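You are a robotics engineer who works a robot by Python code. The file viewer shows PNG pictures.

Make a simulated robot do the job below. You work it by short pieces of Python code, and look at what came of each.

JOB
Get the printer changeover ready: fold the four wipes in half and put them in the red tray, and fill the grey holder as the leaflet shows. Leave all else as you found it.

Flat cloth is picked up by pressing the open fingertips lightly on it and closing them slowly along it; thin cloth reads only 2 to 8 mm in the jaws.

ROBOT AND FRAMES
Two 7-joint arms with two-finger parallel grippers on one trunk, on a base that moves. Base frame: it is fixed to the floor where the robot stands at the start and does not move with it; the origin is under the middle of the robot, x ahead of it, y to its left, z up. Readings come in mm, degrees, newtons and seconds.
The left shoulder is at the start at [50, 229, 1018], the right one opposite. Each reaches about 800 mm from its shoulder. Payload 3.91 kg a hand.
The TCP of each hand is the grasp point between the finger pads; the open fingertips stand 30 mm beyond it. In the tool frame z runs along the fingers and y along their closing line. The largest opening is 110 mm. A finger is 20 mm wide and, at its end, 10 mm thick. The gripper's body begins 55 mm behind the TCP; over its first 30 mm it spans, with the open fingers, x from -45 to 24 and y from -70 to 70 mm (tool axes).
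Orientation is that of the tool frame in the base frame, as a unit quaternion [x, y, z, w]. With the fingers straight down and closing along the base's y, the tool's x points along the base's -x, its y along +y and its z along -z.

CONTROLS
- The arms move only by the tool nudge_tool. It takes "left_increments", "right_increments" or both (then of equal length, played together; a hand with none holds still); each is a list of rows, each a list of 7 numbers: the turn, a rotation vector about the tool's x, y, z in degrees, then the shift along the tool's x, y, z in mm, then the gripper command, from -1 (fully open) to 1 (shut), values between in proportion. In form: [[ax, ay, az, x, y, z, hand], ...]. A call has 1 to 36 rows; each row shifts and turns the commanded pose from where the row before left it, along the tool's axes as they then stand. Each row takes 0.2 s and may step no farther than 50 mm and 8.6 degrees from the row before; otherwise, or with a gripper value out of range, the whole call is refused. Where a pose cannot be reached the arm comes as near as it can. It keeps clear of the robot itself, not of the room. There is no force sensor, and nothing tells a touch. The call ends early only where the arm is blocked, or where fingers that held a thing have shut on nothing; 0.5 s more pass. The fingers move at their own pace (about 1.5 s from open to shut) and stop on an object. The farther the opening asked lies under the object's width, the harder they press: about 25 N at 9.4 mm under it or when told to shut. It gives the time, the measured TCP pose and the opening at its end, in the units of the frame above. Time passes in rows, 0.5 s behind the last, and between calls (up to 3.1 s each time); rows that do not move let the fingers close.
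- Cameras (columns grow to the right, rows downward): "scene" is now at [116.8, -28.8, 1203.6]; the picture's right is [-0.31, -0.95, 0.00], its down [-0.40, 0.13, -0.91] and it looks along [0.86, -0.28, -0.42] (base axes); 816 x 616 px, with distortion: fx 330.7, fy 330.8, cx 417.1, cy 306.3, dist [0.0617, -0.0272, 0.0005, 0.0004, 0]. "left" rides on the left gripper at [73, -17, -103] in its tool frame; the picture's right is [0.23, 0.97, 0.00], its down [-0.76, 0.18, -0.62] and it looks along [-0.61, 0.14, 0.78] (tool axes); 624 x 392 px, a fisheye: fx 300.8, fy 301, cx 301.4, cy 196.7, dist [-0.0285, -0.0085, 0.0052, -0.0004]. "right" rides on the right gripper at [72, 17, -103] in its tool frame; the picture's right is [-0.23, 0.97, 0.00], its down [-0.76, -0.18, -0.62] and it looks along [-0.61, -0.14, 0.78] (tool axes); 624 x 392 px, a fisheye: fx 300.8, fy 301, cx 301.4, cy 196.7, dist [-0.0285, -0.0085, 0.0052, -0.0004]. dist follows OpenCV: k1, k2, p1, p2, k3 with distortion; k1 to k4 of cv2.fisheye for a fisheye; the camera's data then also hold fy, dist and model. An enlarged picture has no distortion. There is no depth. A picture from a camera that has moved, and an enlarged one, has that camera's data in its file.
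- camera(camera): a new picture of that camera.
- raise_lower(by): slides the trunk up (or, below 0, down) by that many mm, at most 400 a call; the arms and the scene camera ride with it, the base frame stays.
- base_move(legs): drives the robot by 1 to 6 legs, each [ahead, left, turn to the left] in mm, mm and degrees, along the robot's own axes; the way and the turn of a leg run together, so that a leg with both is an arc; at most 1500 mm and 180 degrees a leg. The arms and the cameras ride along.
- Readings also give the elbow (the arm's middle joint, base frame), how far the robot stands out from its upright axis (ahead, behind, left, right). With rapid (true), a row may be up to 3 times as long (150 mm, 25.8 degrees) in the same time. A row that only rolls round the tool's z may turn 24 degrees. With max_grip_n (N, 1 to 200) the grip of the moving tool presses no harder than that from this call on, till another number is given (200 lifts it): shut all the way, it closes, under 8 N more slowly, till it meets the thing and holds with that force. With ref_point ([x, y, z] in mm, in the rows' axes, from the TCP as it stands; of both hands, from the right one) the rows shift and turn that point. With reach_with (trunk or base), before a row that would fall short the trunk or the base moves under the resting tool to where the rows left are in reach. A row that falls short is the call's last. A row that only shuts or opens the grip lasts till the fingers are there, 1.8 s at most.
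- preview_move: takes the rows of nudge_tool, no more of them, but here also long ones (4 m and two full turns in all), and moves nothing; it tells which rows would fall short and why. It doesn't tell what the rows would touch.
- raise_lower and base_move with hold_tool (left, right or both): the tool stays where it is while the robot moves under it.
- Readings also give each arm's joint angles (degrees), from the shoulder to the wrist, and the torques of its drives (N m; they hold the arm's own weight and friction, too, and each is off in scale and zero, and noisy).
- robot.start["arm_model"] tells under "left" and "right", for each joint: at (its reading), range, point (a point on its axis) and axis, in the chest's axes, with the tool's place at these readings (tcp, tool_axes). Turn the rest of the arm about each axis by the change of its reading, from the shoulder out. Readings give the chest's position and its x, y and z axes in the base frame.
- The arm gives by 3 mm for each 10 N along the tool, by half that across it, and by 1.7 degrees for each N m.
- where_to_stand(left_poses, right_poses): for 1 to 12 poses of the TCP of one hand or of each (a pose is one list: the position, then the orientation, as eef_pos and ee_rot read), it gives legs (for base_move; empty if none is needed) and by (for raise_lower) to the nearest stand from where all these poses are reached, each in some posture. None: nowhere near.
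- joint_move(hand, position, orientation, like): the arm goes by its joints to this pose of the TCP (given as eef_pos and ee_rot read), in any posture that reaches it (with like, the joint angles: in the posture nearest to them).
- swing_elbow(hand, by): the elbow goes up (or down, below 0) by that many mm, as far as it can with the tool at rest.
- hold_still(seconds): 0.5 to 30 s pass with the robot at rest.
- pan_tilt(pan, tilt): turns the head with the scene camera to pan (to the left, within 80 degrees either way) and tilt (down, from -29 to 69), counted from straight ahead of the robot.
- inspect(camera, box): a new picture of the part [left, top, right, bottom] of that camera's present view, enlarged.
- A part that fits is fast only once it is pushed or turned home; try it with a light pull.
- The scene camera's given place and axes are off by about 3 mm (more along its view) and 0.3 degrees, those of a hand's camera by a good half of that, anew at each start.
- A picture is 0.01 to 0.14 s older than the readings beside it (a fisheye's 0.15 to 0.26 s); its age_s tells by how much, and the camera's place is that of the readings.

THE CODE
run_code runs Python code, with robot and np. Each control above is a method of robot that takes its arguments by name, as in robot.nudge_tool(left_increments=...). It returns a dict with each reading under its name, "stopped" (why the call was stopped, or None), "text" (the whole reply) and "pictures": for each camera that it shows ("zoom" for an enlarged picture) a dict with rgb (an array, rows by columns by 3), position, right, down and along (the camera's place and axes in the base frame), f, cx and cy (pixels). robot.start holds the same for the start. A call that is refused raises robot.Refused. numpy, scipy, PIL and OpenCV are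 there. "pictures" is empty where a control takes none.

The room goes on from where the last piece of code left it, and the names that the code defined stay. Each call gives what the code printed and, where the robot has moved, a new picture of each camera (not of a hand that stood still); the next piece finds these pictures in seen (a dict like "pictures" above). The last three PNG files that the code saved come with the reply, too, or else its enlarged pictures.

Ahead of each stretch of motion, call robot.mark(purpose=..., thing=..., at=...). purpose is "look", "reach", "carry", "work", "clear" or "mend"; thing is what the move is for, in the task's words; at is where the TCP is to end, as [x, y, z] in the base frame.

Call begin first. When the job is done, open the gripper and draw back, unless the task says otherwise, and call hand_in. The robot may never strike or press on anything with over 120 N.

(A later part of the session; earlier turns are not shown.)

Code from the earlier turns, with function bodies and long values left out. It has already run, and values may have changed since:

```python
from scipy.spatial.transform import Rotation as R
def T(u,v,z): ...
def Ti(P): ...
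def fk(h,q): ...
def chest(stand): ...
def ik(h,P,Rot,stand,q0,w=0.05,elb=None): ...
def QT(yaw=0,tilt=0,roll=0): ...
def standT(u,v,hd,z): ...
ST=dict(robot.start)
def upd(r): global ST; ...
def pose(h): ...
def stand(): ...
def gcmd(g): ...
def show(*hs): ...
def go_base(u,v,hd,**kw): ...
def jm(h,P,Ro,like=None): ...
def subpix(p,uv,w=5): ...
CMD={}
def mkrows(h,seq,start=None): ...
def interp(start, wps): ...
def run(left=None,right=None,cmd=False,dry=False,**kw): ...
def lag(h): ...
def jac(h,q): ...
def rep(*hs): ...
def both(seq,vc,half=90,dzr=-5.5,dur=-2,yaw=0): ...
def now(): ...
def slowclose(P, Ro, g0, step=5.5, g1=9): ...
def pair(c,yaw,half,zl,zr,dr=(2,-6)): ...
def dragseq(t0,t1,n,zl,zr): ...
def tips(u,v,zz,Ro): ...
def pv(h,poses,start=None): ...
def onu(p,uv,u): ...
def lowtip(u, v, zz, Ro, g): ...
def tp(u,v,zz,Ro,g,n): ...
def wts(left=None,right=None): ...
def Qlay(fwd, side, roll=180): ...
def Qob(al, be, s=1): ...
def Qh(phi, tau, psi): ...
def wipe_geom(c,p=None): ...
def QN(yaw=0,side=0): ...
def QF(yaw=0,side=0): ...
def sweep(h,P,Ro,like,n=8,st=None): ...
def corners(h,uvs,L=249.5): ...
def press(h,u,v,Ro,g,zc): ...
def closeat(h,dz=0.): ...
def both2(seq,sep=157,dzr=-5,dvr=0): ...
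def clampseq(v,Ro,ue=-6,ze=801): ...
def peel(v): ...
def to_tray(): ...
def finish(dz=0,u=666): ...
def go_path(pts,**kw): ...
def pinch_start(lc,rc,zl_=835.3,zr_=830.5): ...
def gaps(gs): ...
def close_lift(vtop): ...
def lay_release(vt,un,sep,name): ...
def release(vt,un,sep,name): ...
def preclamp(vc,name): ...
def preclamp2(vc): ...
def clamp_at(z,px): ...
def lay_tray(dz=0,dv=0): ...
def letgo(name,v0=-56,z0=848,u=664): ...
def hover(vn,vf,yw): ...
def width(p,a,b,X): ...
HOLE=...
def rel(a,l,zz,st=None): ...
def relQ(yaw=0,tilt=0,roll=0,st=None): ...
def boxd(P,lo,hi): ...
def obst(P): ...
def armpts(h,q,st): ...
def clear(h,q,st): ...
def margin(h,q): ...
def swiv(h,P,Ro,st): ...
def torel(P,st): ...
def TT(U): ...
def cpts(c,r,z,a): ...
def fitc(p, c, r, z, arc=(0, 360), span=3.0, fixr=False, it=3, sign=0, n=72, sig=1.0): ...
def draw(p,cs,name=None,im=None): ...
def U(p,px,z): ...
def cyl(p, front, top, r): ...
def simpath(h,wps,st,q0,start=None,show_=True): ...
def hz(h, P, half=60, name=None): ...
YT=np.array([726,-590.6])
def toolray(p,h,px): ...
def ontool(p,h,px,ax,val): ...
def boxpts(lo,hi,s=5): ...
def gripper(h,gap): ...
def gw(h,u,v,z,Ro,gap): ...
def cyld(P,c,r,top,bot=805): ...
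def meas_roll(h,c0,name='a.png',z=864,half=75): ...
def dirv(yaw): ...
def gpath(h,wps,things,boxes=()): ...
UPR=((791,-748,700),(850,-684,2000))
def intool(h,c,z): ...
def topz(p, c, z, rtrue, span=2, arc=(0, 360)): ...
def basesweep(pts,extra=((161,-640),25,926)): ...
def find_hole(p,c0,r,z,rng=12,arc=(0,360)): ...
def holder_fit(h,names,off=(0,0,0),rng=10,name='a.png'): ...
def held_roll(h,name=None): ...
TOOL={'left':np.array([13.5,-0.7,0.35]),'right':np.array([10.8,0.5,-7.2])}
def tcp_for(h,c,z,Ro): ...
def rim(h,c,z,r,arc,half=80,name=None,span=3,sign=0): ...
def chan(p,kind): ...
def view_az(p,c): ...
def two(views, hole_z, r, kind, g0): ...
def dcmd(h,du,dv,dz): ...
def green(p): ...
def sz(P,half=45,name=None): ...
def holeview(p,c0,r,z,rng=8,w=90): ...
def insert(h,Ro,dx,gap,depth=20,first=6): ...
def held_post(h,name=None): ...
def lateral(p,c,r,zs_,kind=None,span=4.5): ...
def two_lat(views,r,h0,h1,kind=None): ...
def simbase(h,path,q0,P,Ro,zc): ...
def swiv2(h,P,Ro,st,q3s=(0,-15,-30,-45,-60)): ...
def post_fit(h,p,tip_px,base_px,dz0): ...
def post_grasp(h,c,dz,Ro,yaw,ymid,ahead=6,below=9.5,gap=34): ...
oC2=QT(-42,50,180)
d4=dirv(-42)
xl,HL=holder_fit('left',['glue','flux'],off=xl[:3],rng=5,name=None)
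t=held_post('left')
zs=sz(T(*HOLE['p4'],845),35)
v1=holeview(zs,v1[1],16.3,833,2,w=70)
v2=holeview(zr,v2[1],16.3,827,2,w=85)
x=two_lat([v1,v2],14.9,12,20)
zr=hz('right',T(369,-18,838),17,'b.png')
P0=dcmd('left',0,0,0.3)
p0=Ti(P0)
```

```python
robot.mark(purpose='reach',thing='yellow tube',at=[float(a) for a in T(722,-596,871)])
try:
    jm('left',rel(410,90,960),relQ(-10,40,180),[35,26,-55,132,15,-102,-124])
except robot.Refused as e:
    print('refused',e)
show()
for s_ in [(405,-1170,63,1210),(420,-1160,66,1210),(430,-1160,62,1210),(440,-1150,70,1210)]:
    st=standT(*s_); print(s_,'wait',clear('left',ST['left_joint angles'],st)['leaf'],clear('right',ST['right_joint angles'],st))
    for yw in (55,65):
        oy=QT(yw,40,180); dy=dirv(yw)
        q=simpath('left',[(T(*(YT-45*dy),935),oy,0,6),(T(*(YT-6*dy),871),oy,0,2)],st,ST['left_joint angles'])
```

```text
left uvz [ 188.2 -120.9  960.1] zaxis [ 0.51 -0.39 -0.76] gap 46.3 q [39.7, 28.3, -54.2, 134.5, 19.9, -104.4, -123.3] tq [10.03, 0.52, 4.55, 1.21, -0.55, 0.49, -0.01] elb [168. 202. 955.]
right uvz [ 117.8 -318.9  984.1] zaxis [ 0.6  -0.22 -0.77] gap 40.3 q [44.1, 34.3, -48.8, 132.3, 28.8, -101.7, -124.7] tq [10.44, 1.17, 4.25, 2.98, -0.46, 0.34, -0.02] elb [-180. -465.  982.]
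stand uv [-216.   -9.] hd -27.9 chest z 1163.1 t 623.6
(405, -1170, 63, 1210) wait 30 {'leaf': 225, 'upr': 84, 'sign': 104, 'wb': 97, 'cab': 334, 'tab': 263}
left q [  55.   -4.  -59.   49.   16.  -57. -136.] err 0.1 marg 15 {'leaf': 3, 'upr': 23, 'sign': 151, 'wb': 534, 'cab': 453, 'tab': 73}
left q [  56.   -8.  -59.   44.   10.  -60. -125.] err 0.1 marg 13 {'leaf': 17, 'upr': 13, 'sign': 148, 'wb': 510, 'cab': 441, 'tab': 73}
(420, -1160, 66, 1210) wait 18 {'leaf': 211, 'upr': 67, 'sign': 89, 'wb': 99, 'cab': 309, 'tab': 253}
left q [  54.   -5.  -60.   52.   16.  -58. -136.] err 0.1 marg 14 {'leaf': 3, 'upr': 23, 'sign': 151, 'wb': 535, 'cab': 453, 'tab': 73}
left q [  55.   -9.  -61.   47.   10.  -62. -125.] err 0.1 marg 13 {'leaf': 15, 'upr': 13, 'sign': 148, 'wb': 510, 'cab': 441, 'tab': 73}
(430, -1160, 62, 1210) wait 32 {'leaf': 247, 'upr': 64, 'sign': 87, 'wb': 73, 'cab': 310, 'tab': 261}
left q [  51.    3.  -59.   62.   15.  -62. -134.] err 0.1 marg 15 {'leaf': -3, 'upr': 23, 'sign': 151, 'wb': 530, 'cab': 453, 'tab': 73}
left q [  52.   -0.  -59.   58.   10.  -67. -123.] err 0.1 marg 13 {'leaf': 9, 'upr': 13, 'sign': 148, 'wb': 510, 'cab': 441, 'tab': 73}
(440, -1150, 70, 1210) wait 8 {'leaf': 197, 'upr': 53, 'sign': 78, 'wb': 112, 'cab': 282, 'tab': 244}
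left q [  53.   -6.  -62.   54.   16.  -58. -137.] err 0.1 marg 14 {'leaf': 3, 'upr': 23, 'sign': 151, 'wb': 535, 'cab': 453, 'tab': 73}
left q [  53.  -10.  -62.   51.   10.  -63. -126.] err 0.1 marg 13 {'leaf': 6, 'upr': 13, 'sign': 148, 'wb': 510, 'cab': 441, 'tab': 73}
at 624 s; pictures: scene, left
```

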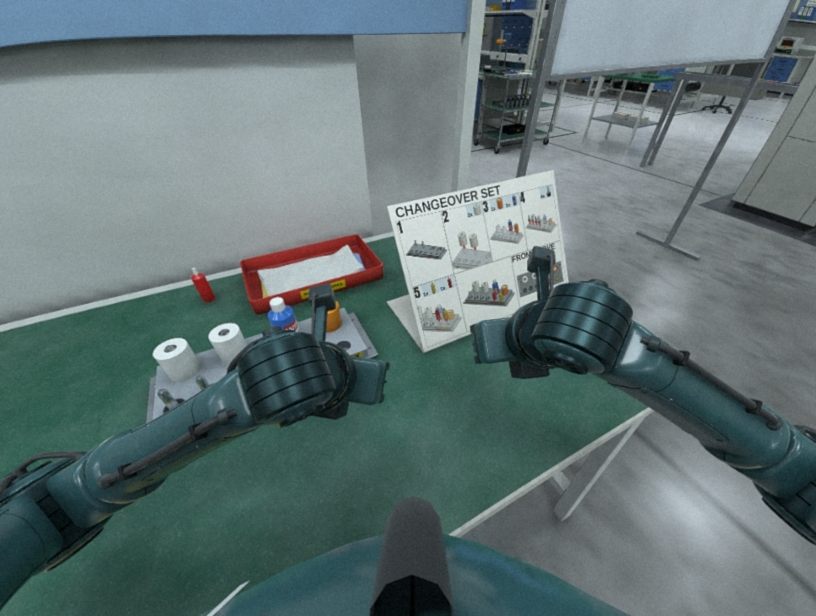

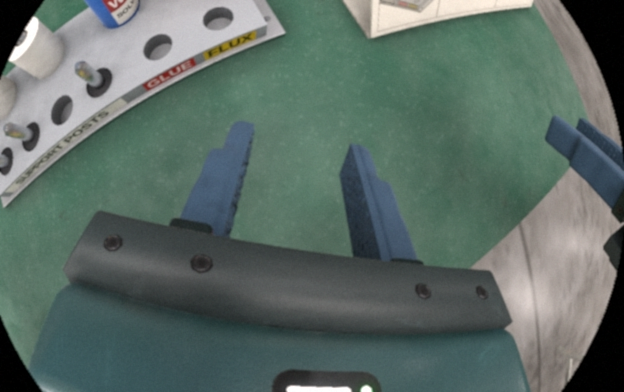

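```python
res=[]
for s_ in [(430,-1200,64,1180),(450,-1215,64,1180),(450,-1200,70,1180),(460,-1230,62,1150),(430,-1190,62,1225),(470,-1220,68,1180)]:
    st=standT(*s_); w_=clear('right',ST['right_joint angles'],st); wl_=clear('left',ST['left_joint angles'],st)['leaf']
    for yw in (62,72):
        for tl in (42,55):
            oy=QT(yw,tl,180); dy=dirv(yw); P=T(*(YT-6*dy),871); P1=T(*(YT-45*dy),905)
            q=np.array(ST['left_joint angles']); c_,Rc=chest(st); p_,A_,_=fk('left',q); mn=999; me=0
            for Pp,Ro,g in interp((Rc.apply(p_)+c_,Rc*R.from_matrix(A_),0),[(P1,oy,0,4),(P,oy,0,1)]):
                q,e,_=ik('left',Pp,Ro,st,q,w=0.1); me=max(me,e); mn=min(mn,clear('left',q,st)['leaf'])
            G,_=gw('left',*Ti(P),oy,44)
            if me<1: res.append((mn,s_,yw,tl,q.round(0).tolist(),'upr',round(boxd(G,*UPR).min()),'wb',w_['wb'],'wait',wl_))
for r_ in sorted(res,reverse=True)[:12]: print(r_)
```

```text
(77, (470, -1220, 68, 1180), 72, 55, [54.0, -3.0, -62.0, 53.0, -4.0, -58.0, -113.0], 'upr', 29, 'wb', 37, 'wait', 87)
(67, (460, -1230, 62, 1150), 72, 55, [54.0, 5.0, -59.0, 62.0, -2.0, -64.0, -115.0], 'upr', 29, 'wb', 35, 'wait', 109)
(66, (470, -1220, 68, 1180), 72, 42, [58.0, -6.0, -58.0, 46.0, 10.0, -63.0, -125.0], 'upr', 29, 'wb', 37, 'wait', 87)
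(66, (450, -1215, 64, 1180), 72, 55, [53.0, -0.0, -62.0, 55.0, -5.0, -60.0, -111.0], 'upr', 29, 'wb', 46, 'wait', 87)
(64, (470, -1220, 68, 1180), 62, 55, [52.0, 2.0, -61.0, 58.0, 1.0, -51.0, -123.0], 'upr', 39, 'wb', 37, 'wait', 87)
(60, (460, -1230, 62, 1150), 72, 42, [58.0, 2.0, -54.0, 55.0, 12.0, -69.0, -125.0], 'upr', 29, 'wb', 35, 'wait', 109)
(60, (450, -1200, 70, 1180), 72, 55, [55.0, -9.0, -65.0, 48.0, -5.0, -58.0, -111.0], 'upr', 29, 'wb', 73, 'wait', 59)
(56, (450, -1200, 70, 1180), 72, 42, [59.0, -12.0, -59.0, 41.0, 9.0, -61.0, -123.0], 'upr', 29, 'wb', 73, 'wait', 59)
(56, (450, -1200, 70, 1180), 62, 55, [53.0, -4.0, -63.0, 54.0, -0.0, -51.0, -121.0], 'upr', 39, 'wb', 73, 'wait', 59)
(56, (450, -1215, 64, 1180), 72, 42, [58.0, -3.0, -57.0, 49.0, 9.0, -65.0, -123.0], 'upr', 29, 'wb', 46, 'wait', 87)
(56, (430, -1200, 64, 1180), 72, 55, [54.0, -4.0, -63.0, 52.0, -6.0, -61.0, -109.0], 'upr', 29, 'wb', 68, 'wait', 66)
(54, (460, -1230, 62, 1150), 62, 55, [53.0, 9.0, -57.0, 66.0, 4.0, -57.0, -124.0], 'upr', 39, 'wb', 35, 'wait', 109)
at 624 s; pictures: none, as the robot has not moved
```

```python
PD=np.array([771.,-510]); res=[]
qlw,_,_=ik('left',rel(370,50,950),relQ(-5,52,180),stand(),ST['left_joint angles']); print(qlw.round(0),_ if False else '')
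for s_ in [(400,-1170,80,1163),(400,-1150,75,1163),(370,-1160,82,1163),(380,-1140,72,1163),(420,-1170,85,1163)]:
    st=standT(*s_); wl_=clear('left',qlw,st)['leaf']
    for yw in (55,65,75):
        for tl in (35,45):
            oy=QT(yw,tl,180); dy=dirv(yw); P=T(*(PD-6*dy),855); P1=T(*(PD-40*dy),900)
            q=np.array(ST['right_joint angles']); c_,Rc=chest(st); p_,A_,_=fk('right',q); mn=999; me=0; mg=99
            for Pp,Ro,g in interp((Rc.apply(p_)+c_,Rc*R.from_matrix(A_),0),[(P1,oy,0,5),(P,oy,0,1)]):
                q,e,_=ik('right',Pp,Ro,st,q,w=0.1); me=max(me,e); cl=clear('right',q,st); mn=min(mn,cl['upr'],cl['leaf']); mg=min(mg,margin('right',q))
            if me<1: res.append((min(mn,wl_),mn,s_,yw,tl,q.round(0).tolist(),mg,'wait',wl_))
for r_ in sorted(res,reverse=True)[:10]: print(r_)
```

```text
[  36.   23.  -70.  138.   -6. -108. -114.] 
(21, 21, (380, -1140, 72, 1163), 55, 45, [57.0, 10.0, -53.0, 50.0, 11.0, -60.0, -124.0], 18, 'wait', 53)
(21, 21, (380, -1140, 72, 1163), 55, 35, [62.0, 7.0, -51.0, 40.0, 21.0, -63.0, -133.0], 17, 'wait', 53)
(19, 19, (370, -1160, 82, 1163), 55, 45, [53.0, 23.0, -48.0, 58.0, 12.0, -63.0, -123.0], 19, 'wait', 84)
(17, 17, (400, -1150, 75, 1163), 55, 45, [57.0, 12.0, -53.0, 52.0, 10.0, -62.0, -121.0], 18, 'wait', 60)
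(17, 17, (400, -1170, 80, 1163), 55, 45, [56.0, 16.0, -50.0, 52.0, 10.0, -62.0, -121.0], 18, 'wait', 84)
(14, 14, (370, -1160, 82, 1163), 55, 35, [57.0, 21.0, -46.0, 51.0, 22.0, -67.0, -131.0], 18, 'wait', 84)
(13, 13, (400, -1150, 75, 1163), 55, 35, [61.0, 9.0, -50.0, 44.0, 20.0, -66.0, -130.0], 17, 'wait', 60)
(13, 13, (400, -1170, 80, 1163), 55, 35, [61.0, 14.0, -48.0, 44.0, 20.0, -66.0, -130.0], 17, 'wait', 84)
(8, 8, (380, -1140, 72, 1163), 65, 45, [56.0, 14.0, -52.0, 54.0, 17.0, -55.0, -135.0], 20, 'wait', 53)
(4, 4, (420, -1170, 85, 1163), 55, 45, [52.0, 23.0, -49.0, 61.0, 10.0, -67.0, -117.0], 18, 'wait', 87)
at 624 s; pictures: none, as the robot has not moved
```

```python
res=[]
for s_ in [(330,-1130,72,1163),(300,-1130,78,1163),(280,-1110,72,1163),(340,-1110,65,1163)]:
    st=standT(*s_); wl_=clear('left',qlw,st)['leaf']
    for yw in (38,48):
        for tl in (42,52):
            oy=QT(yw,tl,180); dy=dirv(yw); P=T(*(PD-6*dy),855); P1=T(*(PD-45*dy),895)
            q=np.array(ST['right_joint angles']); c_,Rc=chest(st); p_,A_,_=fk('right',q); mn=999; ml=999; me=0; mg=99
            for Pp,Ro,g in interp((Rc.apply(p_)+c_,Rc*R.from_matrix(A_),0),[(P1,oy,0,5),(P,oy,0,1)]):
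                q,e,_=ik('right',Pp,Ro,st,q,w=0.1); me=max(me,e); cl=clear('right',q,st); mn=min(mn,cl['upr']); ml=min(ml,cl['leaf']); mg=min(mg,margin('right',q))
            if me<1: res.append((min(mn,ml,wl_),mn,ml,s_,yw,tl,q.round(0).tolist(),mg,'wait',wl_))
for r_ in sorted(res,reverse=True)[:10]: print(r_)
```

```text
(55, 58, 87, (330, -1130, 72, 1163), 38, 52, [59.0, 8.0, -55.0, 41.0, -2.0, -63.0, -105.0], 17, 'wait', 55)
(55, 55, 87, (330, -1130, 72, 1163), 38, 42, [63.0, 6.0, -51.0, 35.0, 9.0, -64.0, -115.0], 16, 'wait', 55)
(51, 51, 52, (280, -1110, 72, 1163), 48, 42, [58.0, 18.0, -48.0, 47.0, 16.0, -59.0, -128.0], 19, 'wait', 56)
(50, 66, 50, (280, -1110, 72, 1163), 38, 52, [57.0, 15.0, -52.0, 46.0, 0.0, -61.0, -109.0], 18, 'wait', 56)
(50, 65, 50, (280, -1110, 72, 1163), 38, 42, [61.0, 13.0, -49.0, 40.0, 11.0, -63.0, -119.0], 17, 'wait', 56)
(49, 49, 53, (280, -1110, 72, 1163), 48, 52, [54.0, 20.0, -50.0, 53.0, 4.0, -55.0, -118.0], 20, 'wait', 56)
(42, 42, 90, (330, -1130, 72, 1163), 48, 52, [56.0, 13.0, -53.0, 50.0, 2.0, -58.0, -114.0], 19, 'wait', 55)
(41, 49, 41, (300, -1130, 78, 1163), 48, 52, [51.0, 25.0, -48.0, 58.0, 4.0, -59.0, -116.0], 19, 'wait', 77)
(41, 41, 90, (330, -1130, 72, 1163), 48, 42, [60.0, 11.0, -51.0, 44.0, 13.0, -61.0, -124.0], 18, 'wait', 55)
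(40, 47, 40, (300, -1130, 78, 1163), 48, 42, [55.0, 23.0, -46.0, 52.0, 15.0, -63.0, -125.0], 18, 'wait', 77)
at 624 s; pictures: none, as the robot has not moved
```

```python
PTH=[(-480,-800,0),(-60,-1350,50),(360,-1350,69)]
basesweep(PTH,None)
go_path(PTH)
show(); print(clear('left',ST['left_joint angles'],stand()),clear('right',ST['right_joint angles'],stand()))
ze=sz(T(740,-555,850),60,'a.png')
```

```text
(-480, -800, 0) {'leg': [-66.0, -840.0], 'base-table': 216, 'base-legs': 461, 'base-foot': 1324, 'leaf': 186, 'upr': 717, 'wb': 999, 'tab': 89}
(-60, -1350, 50) {'leg': [153.0, -698.0], 'base-table': 476, 'base-legs': 480, 'base-foot': 860, 'leaf': 297, 'upr': 539, 'wb': 578, 'tab': 108}
(360, -1350, 69) {'leg': [214.0, -364.0], 'base-table': 602, 'base-legs': 615, 'base-foot': 450, 'leaf': 182, 'upr': 239, 'wb': 149, 'tab': 196}
left uvz [ 453.7 -868.8  960.5] zaxis [ 0.31  0.57 -0.76] gap 46.3 q [39.7, 28.3, -54.2, 134.5, 19.9, -104.4, -123.2] tq [9.55, 1.2, 4.25, 1.82, -0.65, 0.53, -0.01] elb [ 138. -940.  955.]
right uvz [ 660.9 -906.8  984.1] zaxis [ 0.12  0.63 -0.77] gap 40.3 q [44.1, 34.3, -48.8, 132.3, 28.8, -101.7, -124.7] tq [10.66, 0.76, 4.17, 3.05, -0.52, 0.31, 0.01] elb [  853. -1177.   982.]
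stand uv [  404. -1284.] hd 71.0 chest z 1163.1 t 640.6
{'leaf': 126, 'upr': 320, 'sign': 348, 'wb': 559, 'cab': 713, 'tab': 184} {'leaf': 251, 'upr': 173, 'sign': 205, 'wb': 101, 'cab': 368, 'tab': 265}
at 641 s; pictures: scene, right, left, a.png
```

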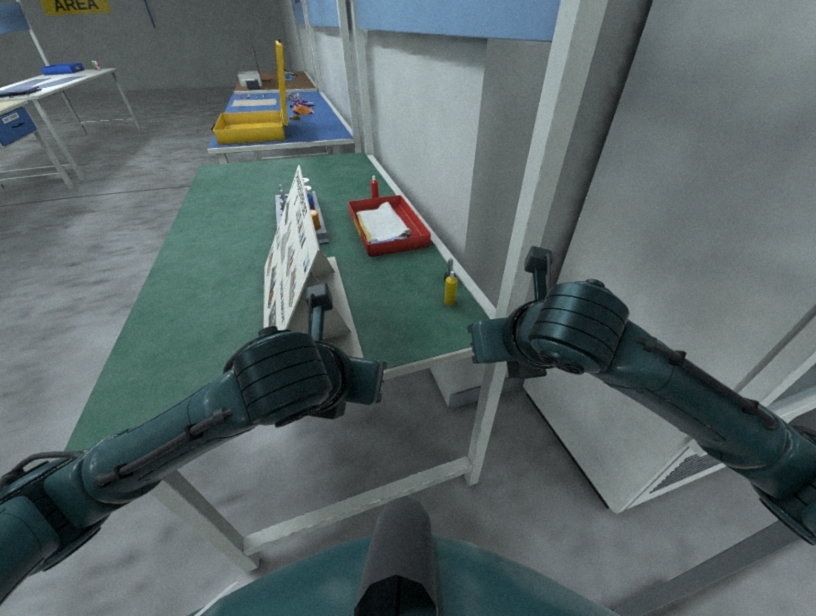

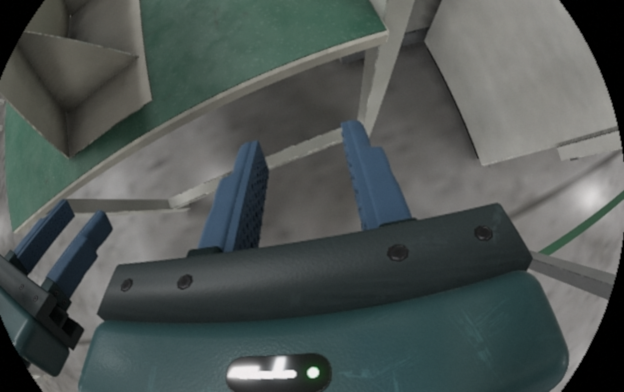

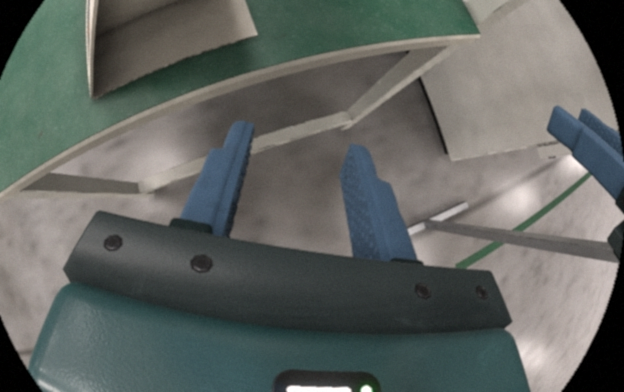

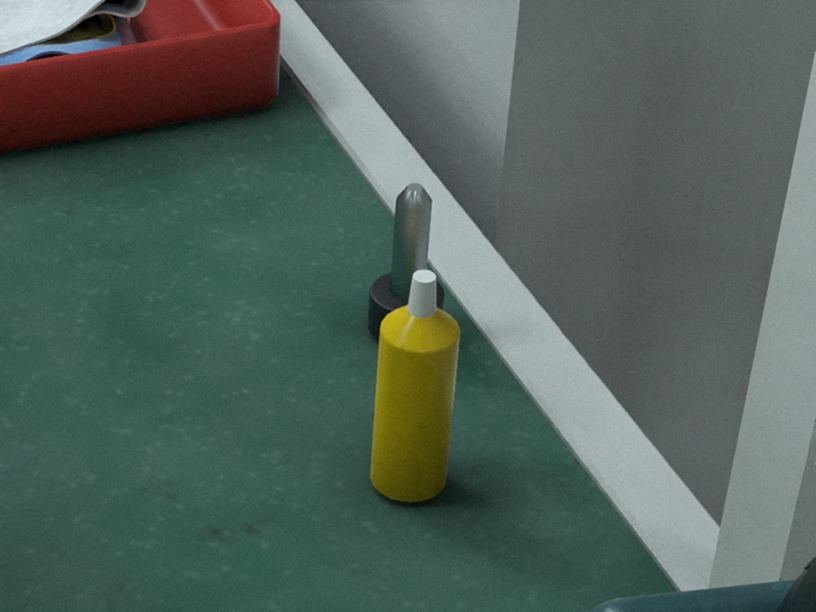

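```python
az=view_az(ze,(724,-596)); tb=fitc(chan(ze,'yellow'),(724,-596),13.7,806,arc=(az-85,az+85),span=4,sign=-1); print(tb,cyl(ze,(408,502),(424,275),tb[1]),'shoulder',cyl(ze,(408,502),(420,330),tb[1]),'w',width(ze,(379,333),(460,336),T(*tb[0],872)),'cap w',width(ze,(412,276),(436,277),T(*tb[0],894)))
go_base(445,-1205,69)
print(clear('left',ST['left_joint angles'],stand()),clear('right',ST['right_joint angles'],stand()))
oy=QT(66,52,180); dy=dirv(66)
w=[(T(615,-745,945),QT(63,47,180),48,3),(T(*(YT-55*dy),903),oy,48,3),(T(*(YT-52*dy),900),oy,48,1)]
simpath('left',w+[(T(*(YT-6*dy),871),oy,44,2)],stand(),ST['left_joint angles'])
print(gpath('left',w+[(T(*(YT-6*dy),871),oy,44,2)],{'tube':(YT,14,882),'cap':(YT,5,900)},[UPR]))
run(left=w); upd(robot.hold_still(seconds=0.5))
show(); print(clear('left',ST['left_joint angles'],stand()))
HY=hz('left',T(*YT,860),70,'a.png')
```

```text
(array([ 722.67, -596.88]), 13.84, 0.05) (array([ 723.8, -596.5]), array([ 723. , -596.1,  895. ])) shoulder (array([ 723.8, -596.5]), array([ 723.1, -596.2,  871.9])) w 28.21087725027547 cap w 8.207624552830241
{'leaf': 65, 'upr': 248, 'sign': 282, 'wb': 551, 'cab': 663, 'tab': 123} {'leaf': 234, 'upr': 86, 'sign': 134, 'wb': 74, 'cab': 300, 'tab': 223}
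left q [  57.   -6.  -62.   51.    3.  -57. -121.] err 0.1 marg 13 {'leaf': 61, 'upr': 12, 'sign': 187, 'wb': 492, 'cab': 444, 'tab': 62}
{'tube': 8.0, 'cap': 17.0, 'box0': np.float64(35.4), 'table': np.float64(39.7)}
left uvz [ 703.6 -638.2  899.6] zaxis [ 0.32  0.72 -0.61] gap 46.3 q [52.8, 0.4, -62.6, 71.9, 2.4, -69.4, -120.1] tq [14.73, -2.77, 4.29, 2.26, -0.74, 0.56, 0.0] elb [ 351. -846.  983.]
right uvz [ 714.2 -837.7  984.4] zaxis [ 0.14  0.63 -0.77] gap 40.3 q [44.0, 34.3, -48.8, 132.3, 28.7, -101.6, -124.7] tq [10.76, 0.71, 4.26, 2.92, -0.47, 0.35, -0.01] elb [  896. -1115.   982.]
stand uv [  443. -1204.] hd 69.2 chest z 1163.6 t 644.8
{'leaf': 62, 'upr': 30, 'sign': 191, 'wb': 495, 'cab': 465, 'tab': 90}
at 645 s; pictures: scene, right, left, a.png
```

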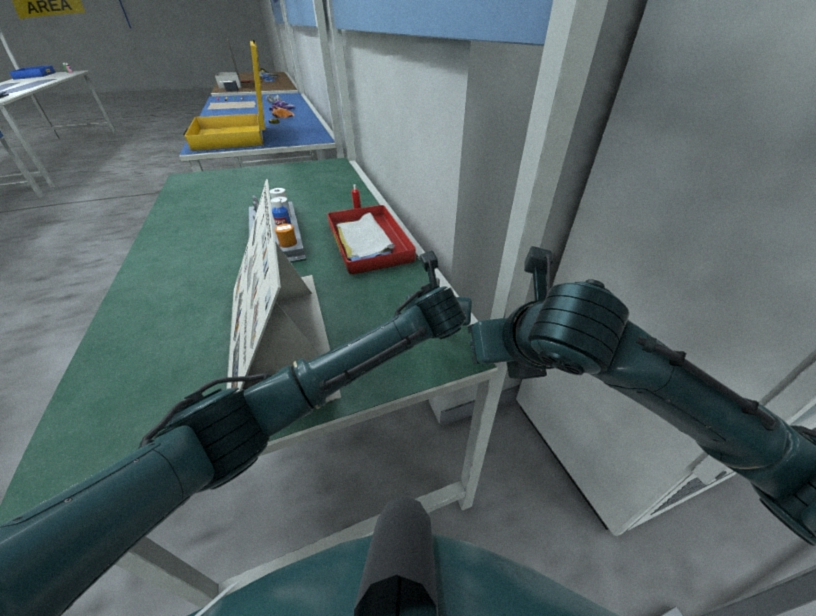

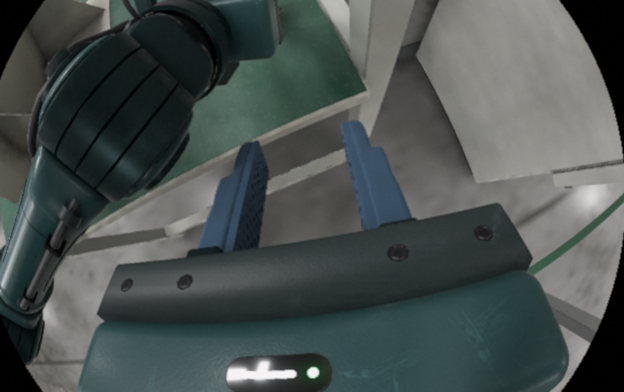

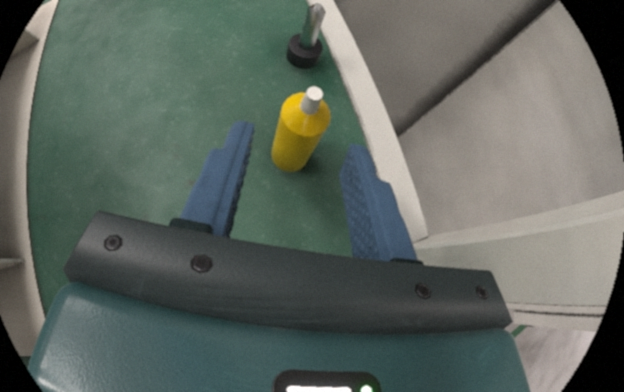

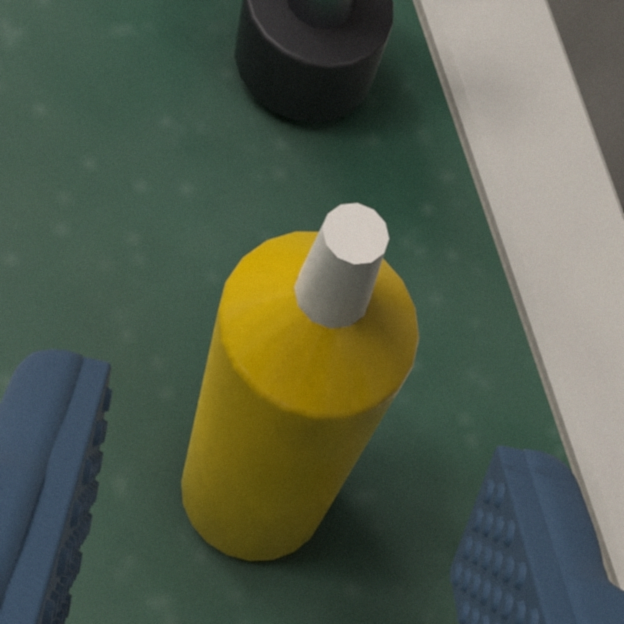

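```python
def tube_fit(h,p,cap_px,kind,dz0):
    az=view_az(p,U(p,cap_px,895+dz0)); best=[]
    for dz in (dz0-4,dz0,dz0+4):
        t=fitc(p,U(p,cap_px,895+dz),4.0,895+dz,span=1.0); b=fitc(chan(p,kind),t[0],14,806+dz,arc=(az-85,az+85),span=3,sign=-1,it=4); s=fitc(chan(p,kind),t[0],14,872+dz,arc=(az+100,az+260),span=2.5,sign=-1,it=4)
        print(dz,t,b,s); best.append((dz,s[1]))
    dz=float(np.interp(-14.05,[-b for _,b in best],[a for a,_ in best])); t=fitc(p,U(p,cap_px,895+dz),4.0,895+dz,span=1.0); print('->',t,round(dz,1)); return t[0],dz,t[1]
YT,dzy,rcap=tube_fit('left',HY,(355,234),'yellow',3)
w=[(T(*(YT-22*dy),872+dzy)+oy.apply([0,1.5,0]),oy,46,2),(T(*(YT-6*dy),862+dzy)+oy.apply([0,1.5,0]),oy,46,2)]
print(gpath('left',w,{'tube':(YT,14,875+dzy),'cap':(YT,5,895+dzy),'D':((762,-502),15,876)},[UPR]))
run(left=w,cmd=True); upd(robot.hold_still(seconds=0.5))
HY=hz('left',T(*YT,880),70); t=fitc(HY,YT,rcap,895+dzy,span=3,sign=-1,it=4); tt=intool('left',t[0],895+dzy); print(t,tt,lag('left'))
_=draw(HY,[(t[0],t[1],895+dzy),(t[0],14,872+dzy)],'a.png')
```

```text
-1 (array([ 723.83, -593.14]), 4.15, 0.04) (array([ 724.11, -593.5 ]), 14.2, 0.03) (array([ 724.27, -592.76]), 14.17, 0.03)
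3 (array([ 722.2 , -595.39]), 4.02, 0.04) (array([ 723.16, -594.82]), 13.94, 0.04) (array([ 722.88, -594.68]), 13.79, 0.04)
7 (array([ 720.56, -597.64]), 3.89, 0.04) (array([ 722.18, -596.13]), 13.68, 0.04) (array([ 721.48, -596.6 ]), 13.42, 0.03)
-> (array([ 723.31, -593.85]), 4.11, 0.04) 0.3
{'tube': 7.5, 'cap': 16.5, 'D': 63.3, 'box0': np.float64(35.0), 'table': np.float64(30.9)}
(array([ 722.88, -595.76]), 4.08, 0.04) [ 29.14   0.22 -16.9 ] [-1.37 -0.04 -0.36]
at 646 s; pictures: scene, left, a.png
```

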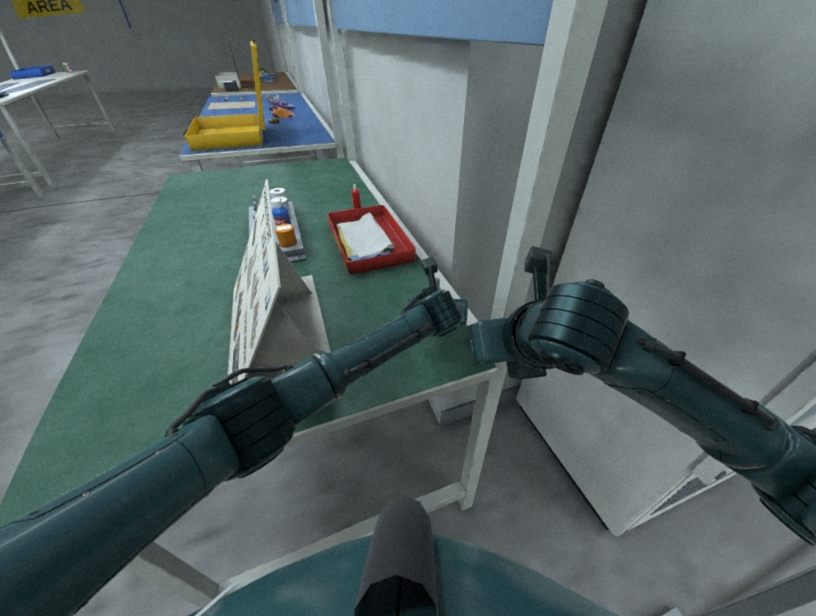

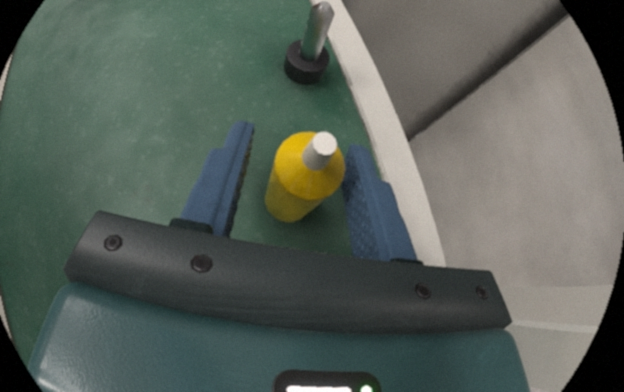

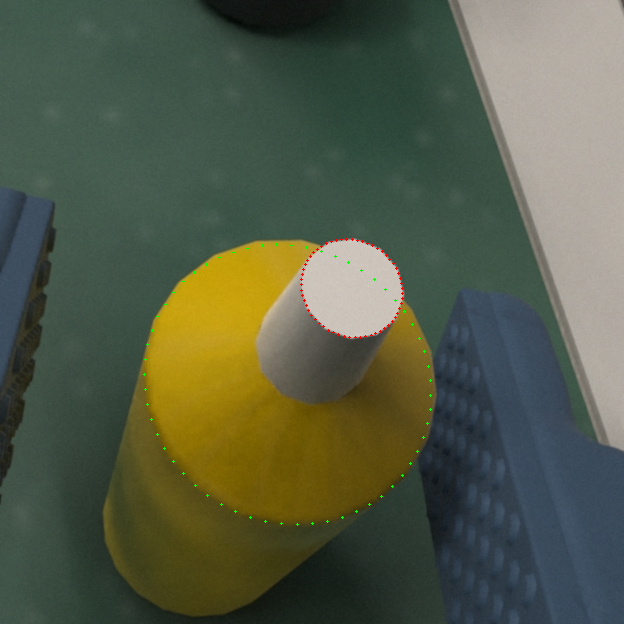

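```python
P0=CMD['left'][0]+oy.apply([0,1.3,0])
run(left=[(P0,oy,42,1),(P0,oy,0,1)],cmd=True,max_grip_n=15)
print('gap',ST['left_finger_gap'],lag('left')); assert 22<ST['left_finger_gap']<31
HY=hz('left',T(*YT,880),70); t=fitc(HY,t[0],rcap,895+dzy,span=3,sign=-1,it=4); TOOL['left']=intool('left',t[0],895+dzy); print(t,TOOL['left'])
p0=Ti(P0); zpickY=Ti(pose('left')[0])[2]
robot.mark(purpose='carry',thing='yellow tube',at=[float(a) for a in rel(375,60,950)])
w=[(T(p0[0]-8,p0[1]-16,p0[2]+40),oy,0,2),(T(610,-750,945),QT(64,52,180),0,4),(rel(375,60,950),relQ(-5,52,180),0,3)]
simpath('left',w,stand(),ST['left_joint angles'])
run(left=w,cmd=True)
show()
basesweep([(335,-1165,73)],None)
st=standT(325,-1125,73,1163); print(clear('left',ST['left_joint angles'],st),clear('right',ST['right_joint angles'],st))
c_,Rc=chest(st); print(Ti(Rc.apply(fk('left',ST['left_joint angles'])[0])+c_),Ti(Rc.apply(fk('right',ST['right_joint angles'])[0])+c_))
```

```text
gap 27.2 [-0.75 -0.51 -0.26]
(array([ 722.94, -595.73]), 4.09, 0.04) [ 29.24  -1.73 -16.62]
left q [  36.   25.  -69.  138.   -5. -106. -114.] err 0.1 marg 5 {'leaf': 57, 'upr': 14, 'sign': 183, 'wb': 490, 'cab': 449, 'tab': 73}
left uvz [ 519.2 -832.   949.7] zaxis [ 0.34  0.71 -0.62] gap 27.2 q [35.6, 25.0, -68.0, 138.8, -4.9, -106.2, -114.6] tq [8.72, -0.44, 3.78, 2.26, -0.74, 0.45, 0.05] elb [ 203. -873.  932.]
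right uvz [ 714.3 -837.6  984.2] zaxis [ 0.14  0.63 -0.77] gap 40.3 q [44.2, 34.3, -48.7, 132.3, 28.9, -101.8, -124.7] tq [10.83, 0.42, 4.16, 2.88, -0.48, 0.3, -0.01] elb [  896. -1114.   982.]
stand uv [  443. -1204.] hd 69.2 chest z 1162.4 t 650.1
(335, -1165, 73) {'leg': [2.0, 115.0], 'base-table': 417, 'base-legs': 430, 'base-foot': 347, 'leaf': 29, 'upr': 71, 'wb': 74, 'tab': 91}
{'leaf': 48, 'upr': 362, 'sign': 414, 'wb': 679, 'cab': 790, 'tab': 81} {'leaf': 69, 'upr': 149, 'sign': 206, 'wb': 237, 'cab': 391, 'tab': 191}
[ 375.11 -749.2   950.24] [ 571.05 -741.73  985.17]
at 650 s; pictures: scene, left, 1042_zoom.png
```

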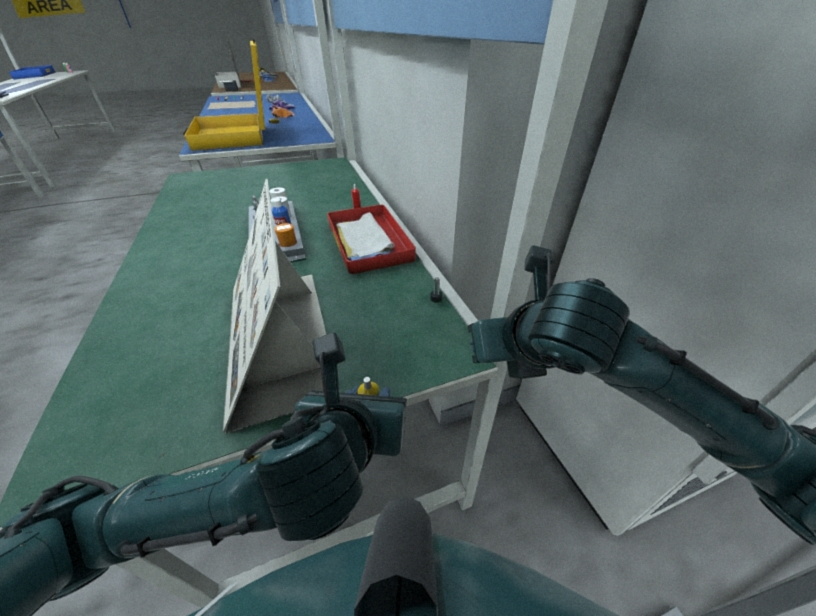

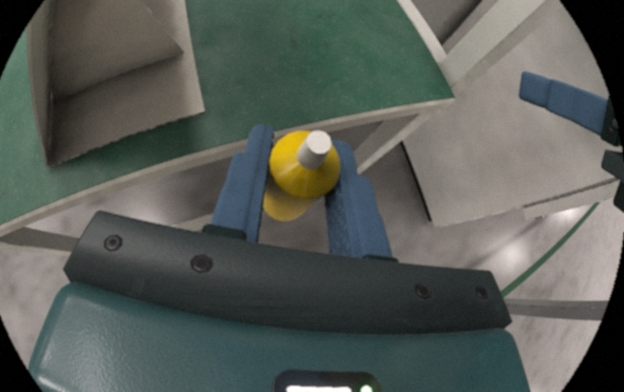

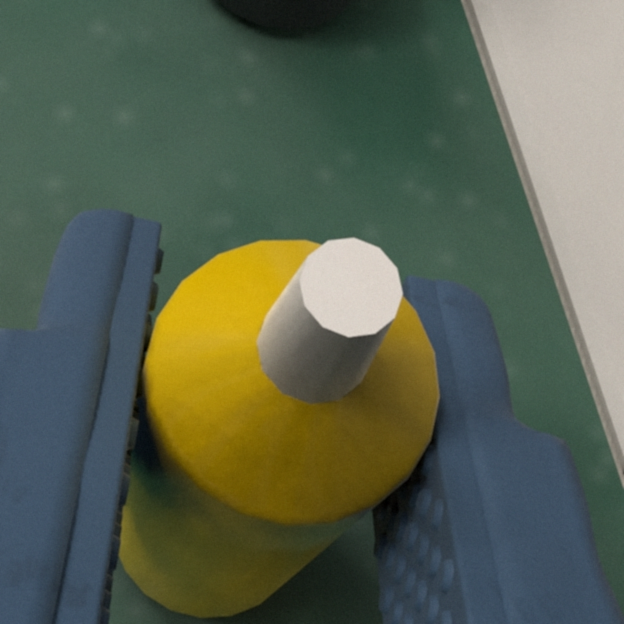

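```python
def handclear(h,q,st,gap):
    c_,Rc=chest(st); p_,A_,_=fk(h,q); G,_=gw(h,*Ti(Rc.apply(p_)+c_),Rc*R.from_matrix(A_),gap)
    LFd=np.array([[294+150*t,v,805+265*t] for t in np.linspace(0,1,40) for v in (-715,-700,-680)])
    return round(float(np.min(np.linalg.norm(G[::3,None]-LFd[None],axis=2))))
for s_ in [(350,-1156,80,1163),(340,-1160,82,1163),(335,-1160,78,1140)]:
    st=standT(*s_); print(s_,'left',handclear('left',ST['left_joint angles'],st,28),'right',handclear('right',ST['right_joint angles'],st,40))
    for yw,tl in ((36,48),(42,48)):
        od=QT(yw,tl,180); dd=dirv(yw)
        q=simpath('right',[(T(650,-620,950),QT(58,44,180),0,4),(T(*(PD-45*dd),895),od,0,4),(T(*(PD-6*dd),855),od,0,2)],st,ST['right_joint angles'])
```

```text
(350, -1156, 80, 1163) left 37 right 68
right q [  59.   14.  -51.   43.    2.  -68. -105.] err 0.1 marg 15 {'leaf': 59, 'upr': 62, 'sign': 171, 'wb': 246, 'cab': 383, 'tab': 50}
right q [  57.   17.  -50.   48.    4.  -66. -110.] err 0.1 marg 15 {'leaf': 59, 'upr': 52, 'sign': 170, 'wb': 246, 'cab': 383, 'tab': 50}
(340, -1160, 82, 1163) left 43 right 56
right q [  58.   17.  -49.   44.    2.  -68. -106.] err 0.1 marg 15 {'leaf': 45, 'upr': 64, 'sign': 171, 'wb': 258, 'cab': 394, 'tab': 50}
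right q [  56.   20.  -49.   50.    5.  -65. -111.] err 0.1 marg 15 {'leaf': 45, 'upr': 54, 'sign': 170, 'wb': 258, 'cab': 394, 'tab': 50}
(335, -1160, 78, 1140) left 35 right 82
right q [  63.   11.  -51.   38.    3.  -66. -108.] err 0.1 marg 14 {'leaf': 68, 'upr': 65, 'sign': 171, 'wb': 245, 'cab': 394, 'tab': 50}
right q [  60.   15.  -51.   45.    6.  -65. -113.] err 0.1 marg 14 {'leaf': 68, 'upr': 57, 'sign': 170, 'wb': 245, 'cab': 394, 'tab': 50}
at 650 s; pictures: none, as the robot has not moved
```

```python
od=QT(39,48,180); dd=dirv(39)
robot.mark(purpose='reach',thing='support post (back corner)',at=[float(a) for a in T(*(PD-6*dd),855)])
go_base(348,-1160,80)
print('left',handclear('left',ST['left_joint angles'],stand(),28),'right',handclear('right',ST['right_joint angles'],stand(),40))
w=[(T(650,-620,950),QT(58,44,180),40,4),(T(*(PD-45*dd),897),od,40,4),(T(*(PD-42*dd),895),od,40,1)]
simpath('right',w,stand(),ST['right_joint angles'])
run(right=w); upd(robot.hold_still(seconds=0.5))
show(); print(clear('right',ST['right_joint angles'],stand()))
HP=hz('right',T(*PD,845),60,'a.png')
```

```text
left 39 right 76
right q [  57.   18.  -50.   60.    3.  -79. -107.] err 0.1 marg 15 {'leaf': 64, 'upr': 61, 'sign': 170, 'wb': 240, 'cab': 380, 'tab': 90}
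left uvz [ 356.8 -782.1  949.8] zaxis [ 0.2   0.76 -0.62] gap 27.2 q [35.6, 25.0, -68.0, 138.8, -4.9, -106.2, -114.6] tq [8.66, 0.12, 3.76, 2.12, -0.79, 0.55, 0.02] elb [  54. -881.  932.]
right uvz [ 738.2 -536.5  894.6] zaxis [ 0.58  0.47 -0.67] gap 40.3 q [56.1, 18.1, -49.8, 60.9, 3.0, -78.9, -107.9] tq [16.6, 0.65, 3.61, 4.49, -0.64, 0.19, -0.02] elb [ 712. -914. 1006.]
stand uv [  355. -1162.] hd 80.0 chest z 1162.4 t 654.6
{'leaf': 140, 'upr': 63, 'sign': 182, 'wb': 327, 'cab': 446, 'tab': 89}
at 655 s; pictures: scene, right, left, a.png
```

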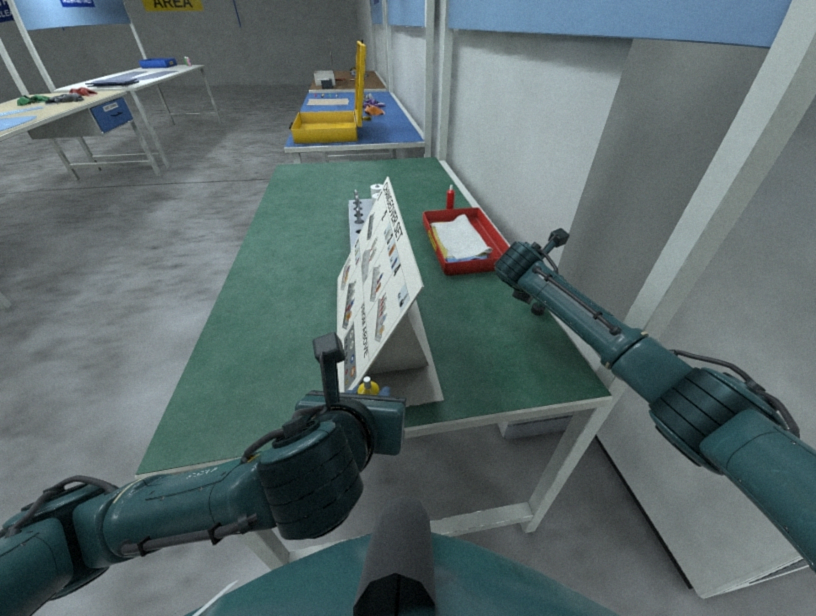

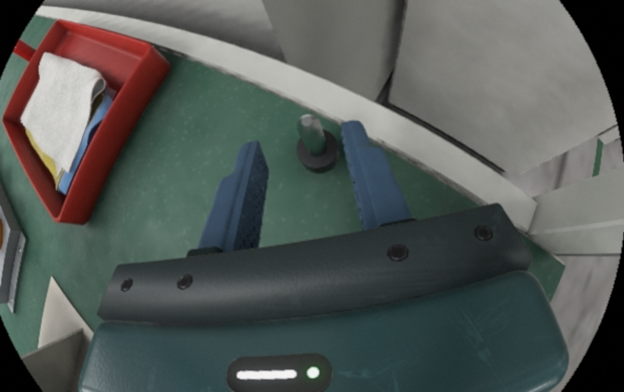

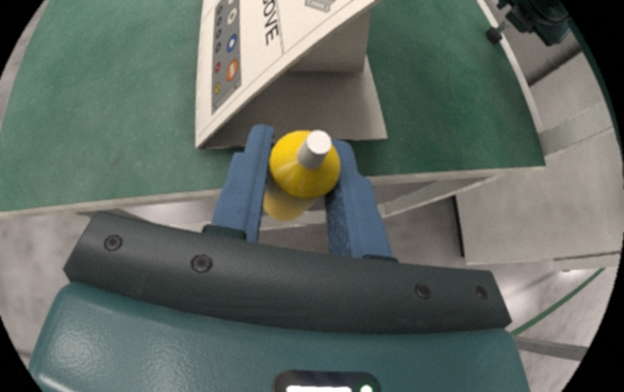

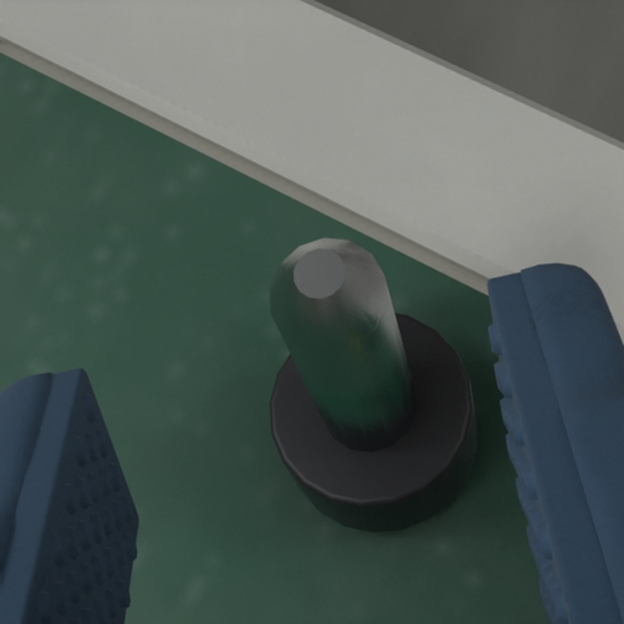

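```python
PD,dz=post_fit('right',HP,(319,273),(371,407),-8)
assert abs(dz+8)<7
p0=post_grasp('right',PD,dz,od,39,0.7,ahead=7,below=10)
H3r=np.array(HOLE['p3'])+[3,-8.5]
robot.mark(purpose='carry',thing='support post into the third hole, yellow tube along',at=[float(a) for a in T(H3r[0]-6,H3r[1],863)])
w=[(T(p0[0]-8,p0[1]-7,p0[2]+45),od,0,2),(T(660,-620,950),QT(58,48,180),0,4),(rel(440,-150,975),relQ(6,48,180),0,5)]
simpath('right',w,stand(),ST['right_joint angles'])
run(right=w,cmd=True)
show(); held_post('right','b.png')
```

```text
post (array([ 773.05, -513.81]), 3.47, 0.1) base (array([ 773.  , -513.58]), 14.72, 0.08) dz -6.3
tip (array([ 771.64, -514.04]), 2.94, 0.0) [11.2   0.58 -2.86] score 16.3 [-0.04  0.71 -0.25]
gap 13.5 [-0.11  0.13  0.15]
right q [  40.   43.  -51.  136.   21.  -92. -121.] err 0.1 marg 7 {'leaf': 89, 'upr': 53, 'sign': 164, 'wb': 189, 'cab': 352, 'tab': 72}
left uvz [ 356.8 -782.   949.7] zaxis [ 0.2   0.76 -0.62] gap 27.2 q [35.6, 25.0, -68.0, 138.8, -4.9, -106.1, -114.6] tq [8.33, -0.13, 4.18, 1.9, -0.76, 0.56, -0.02] elb [  54. -882.  932.]
right uvz [ 578.  -754.8  975. ] zaxis [ 0.05  0.74 -0.67] gap 13.5 q [39.2, 42.8, -49.9, 136.3, 20.9, -92.1, -122.0] tq [10.63, 1.31, 4.75, 3.12, -0.72, 0.5, -0.02] elb [  811. -1029.   987.]
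stand uv [  355. -1162.] hd 80.0 chest z 1162.7 t 659.8
tip (array([ 579.89, -748.41]), 2.97, 0.01) [11.92  1.52 -2.07] base ahead -0.36
at 660 s; pictures: scene, right, a.png, b.png
```

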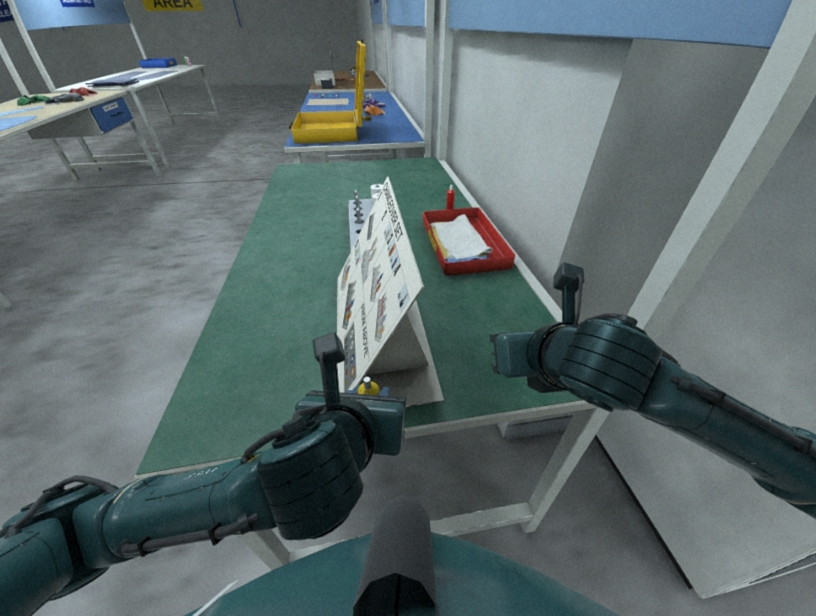

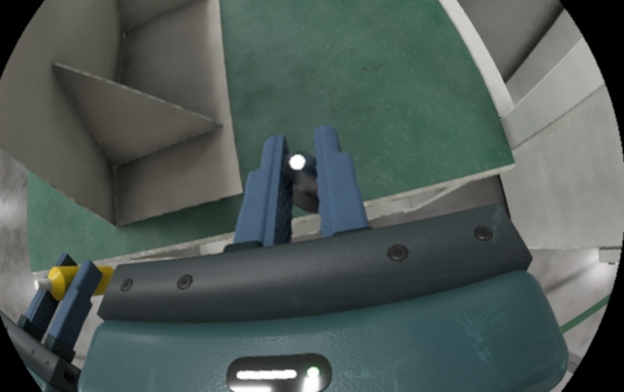

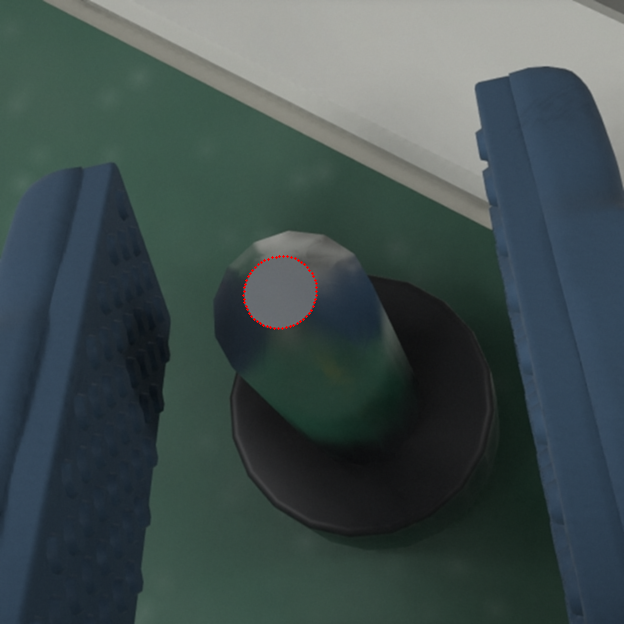

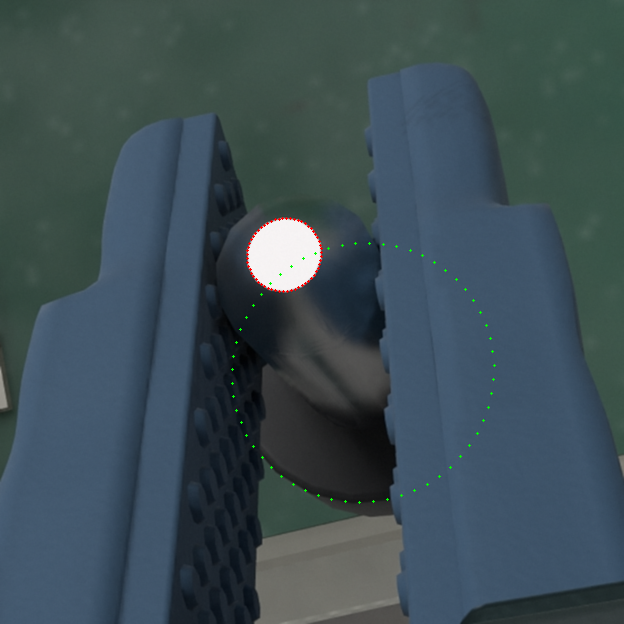

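```python
PTH=[(300,-1330,72),(-500,-1030,20),(-320,-30,0)]
basesweep(PTH,None)
go_path(PTH)
show()
```

```text
(300, -1330, 72) {'leg': [-176.0, 13.0], 'base-table': 414, 'base-legs': 427, 'base-foot': 435, 'leaf': 24, 'upr': 142, 'wb': 159, 'tab': 90}
(-500, -1030, 20) {'leg': [-352.0, 811.0], 'base-table': 534, 'base-legs': 545, 'base-foot': 503, 'leaf': 195, 'upr': 251, 'wb': 188, 'tab': 176}
(-320, -30, 0) {'leg': [353.0, 958.0], 'base-table': 320, 'base-legs': 475, 'base-foot': 1298, 'leaf': 209, 'upr': 737, 'wb': 999, 'tab': 85}
left uvz [116.8  29.4 949.9] zaxis [ 0.78 -0.11 -0.62] gap 27.2 q [35.6, 25.0, -68.0, 138.8, -4.9, -106.1, -114.6] tq [8.38, -0.32, 3.95, 2.2, -0.88, 0.52, -0.04] elb [-18. 319. 932.]
right uvz [ 170.8 -187.2  974.9] zaxis [ 0.74  0.04 -0.67] gap 13.5 q [39.1, 42.8, -50.0, 136.3, 20.7, -92.0, -121.9] tq [10.02, 1.88, 4.62, 3.48, -0.72, 0.45, -0.02] elb [ -74. -452.  986.]
stand uv [-257.  -14.] hd -3.3 chest z 1162.8 t 676.6
at 677 s; pictures: scene, right, left
```

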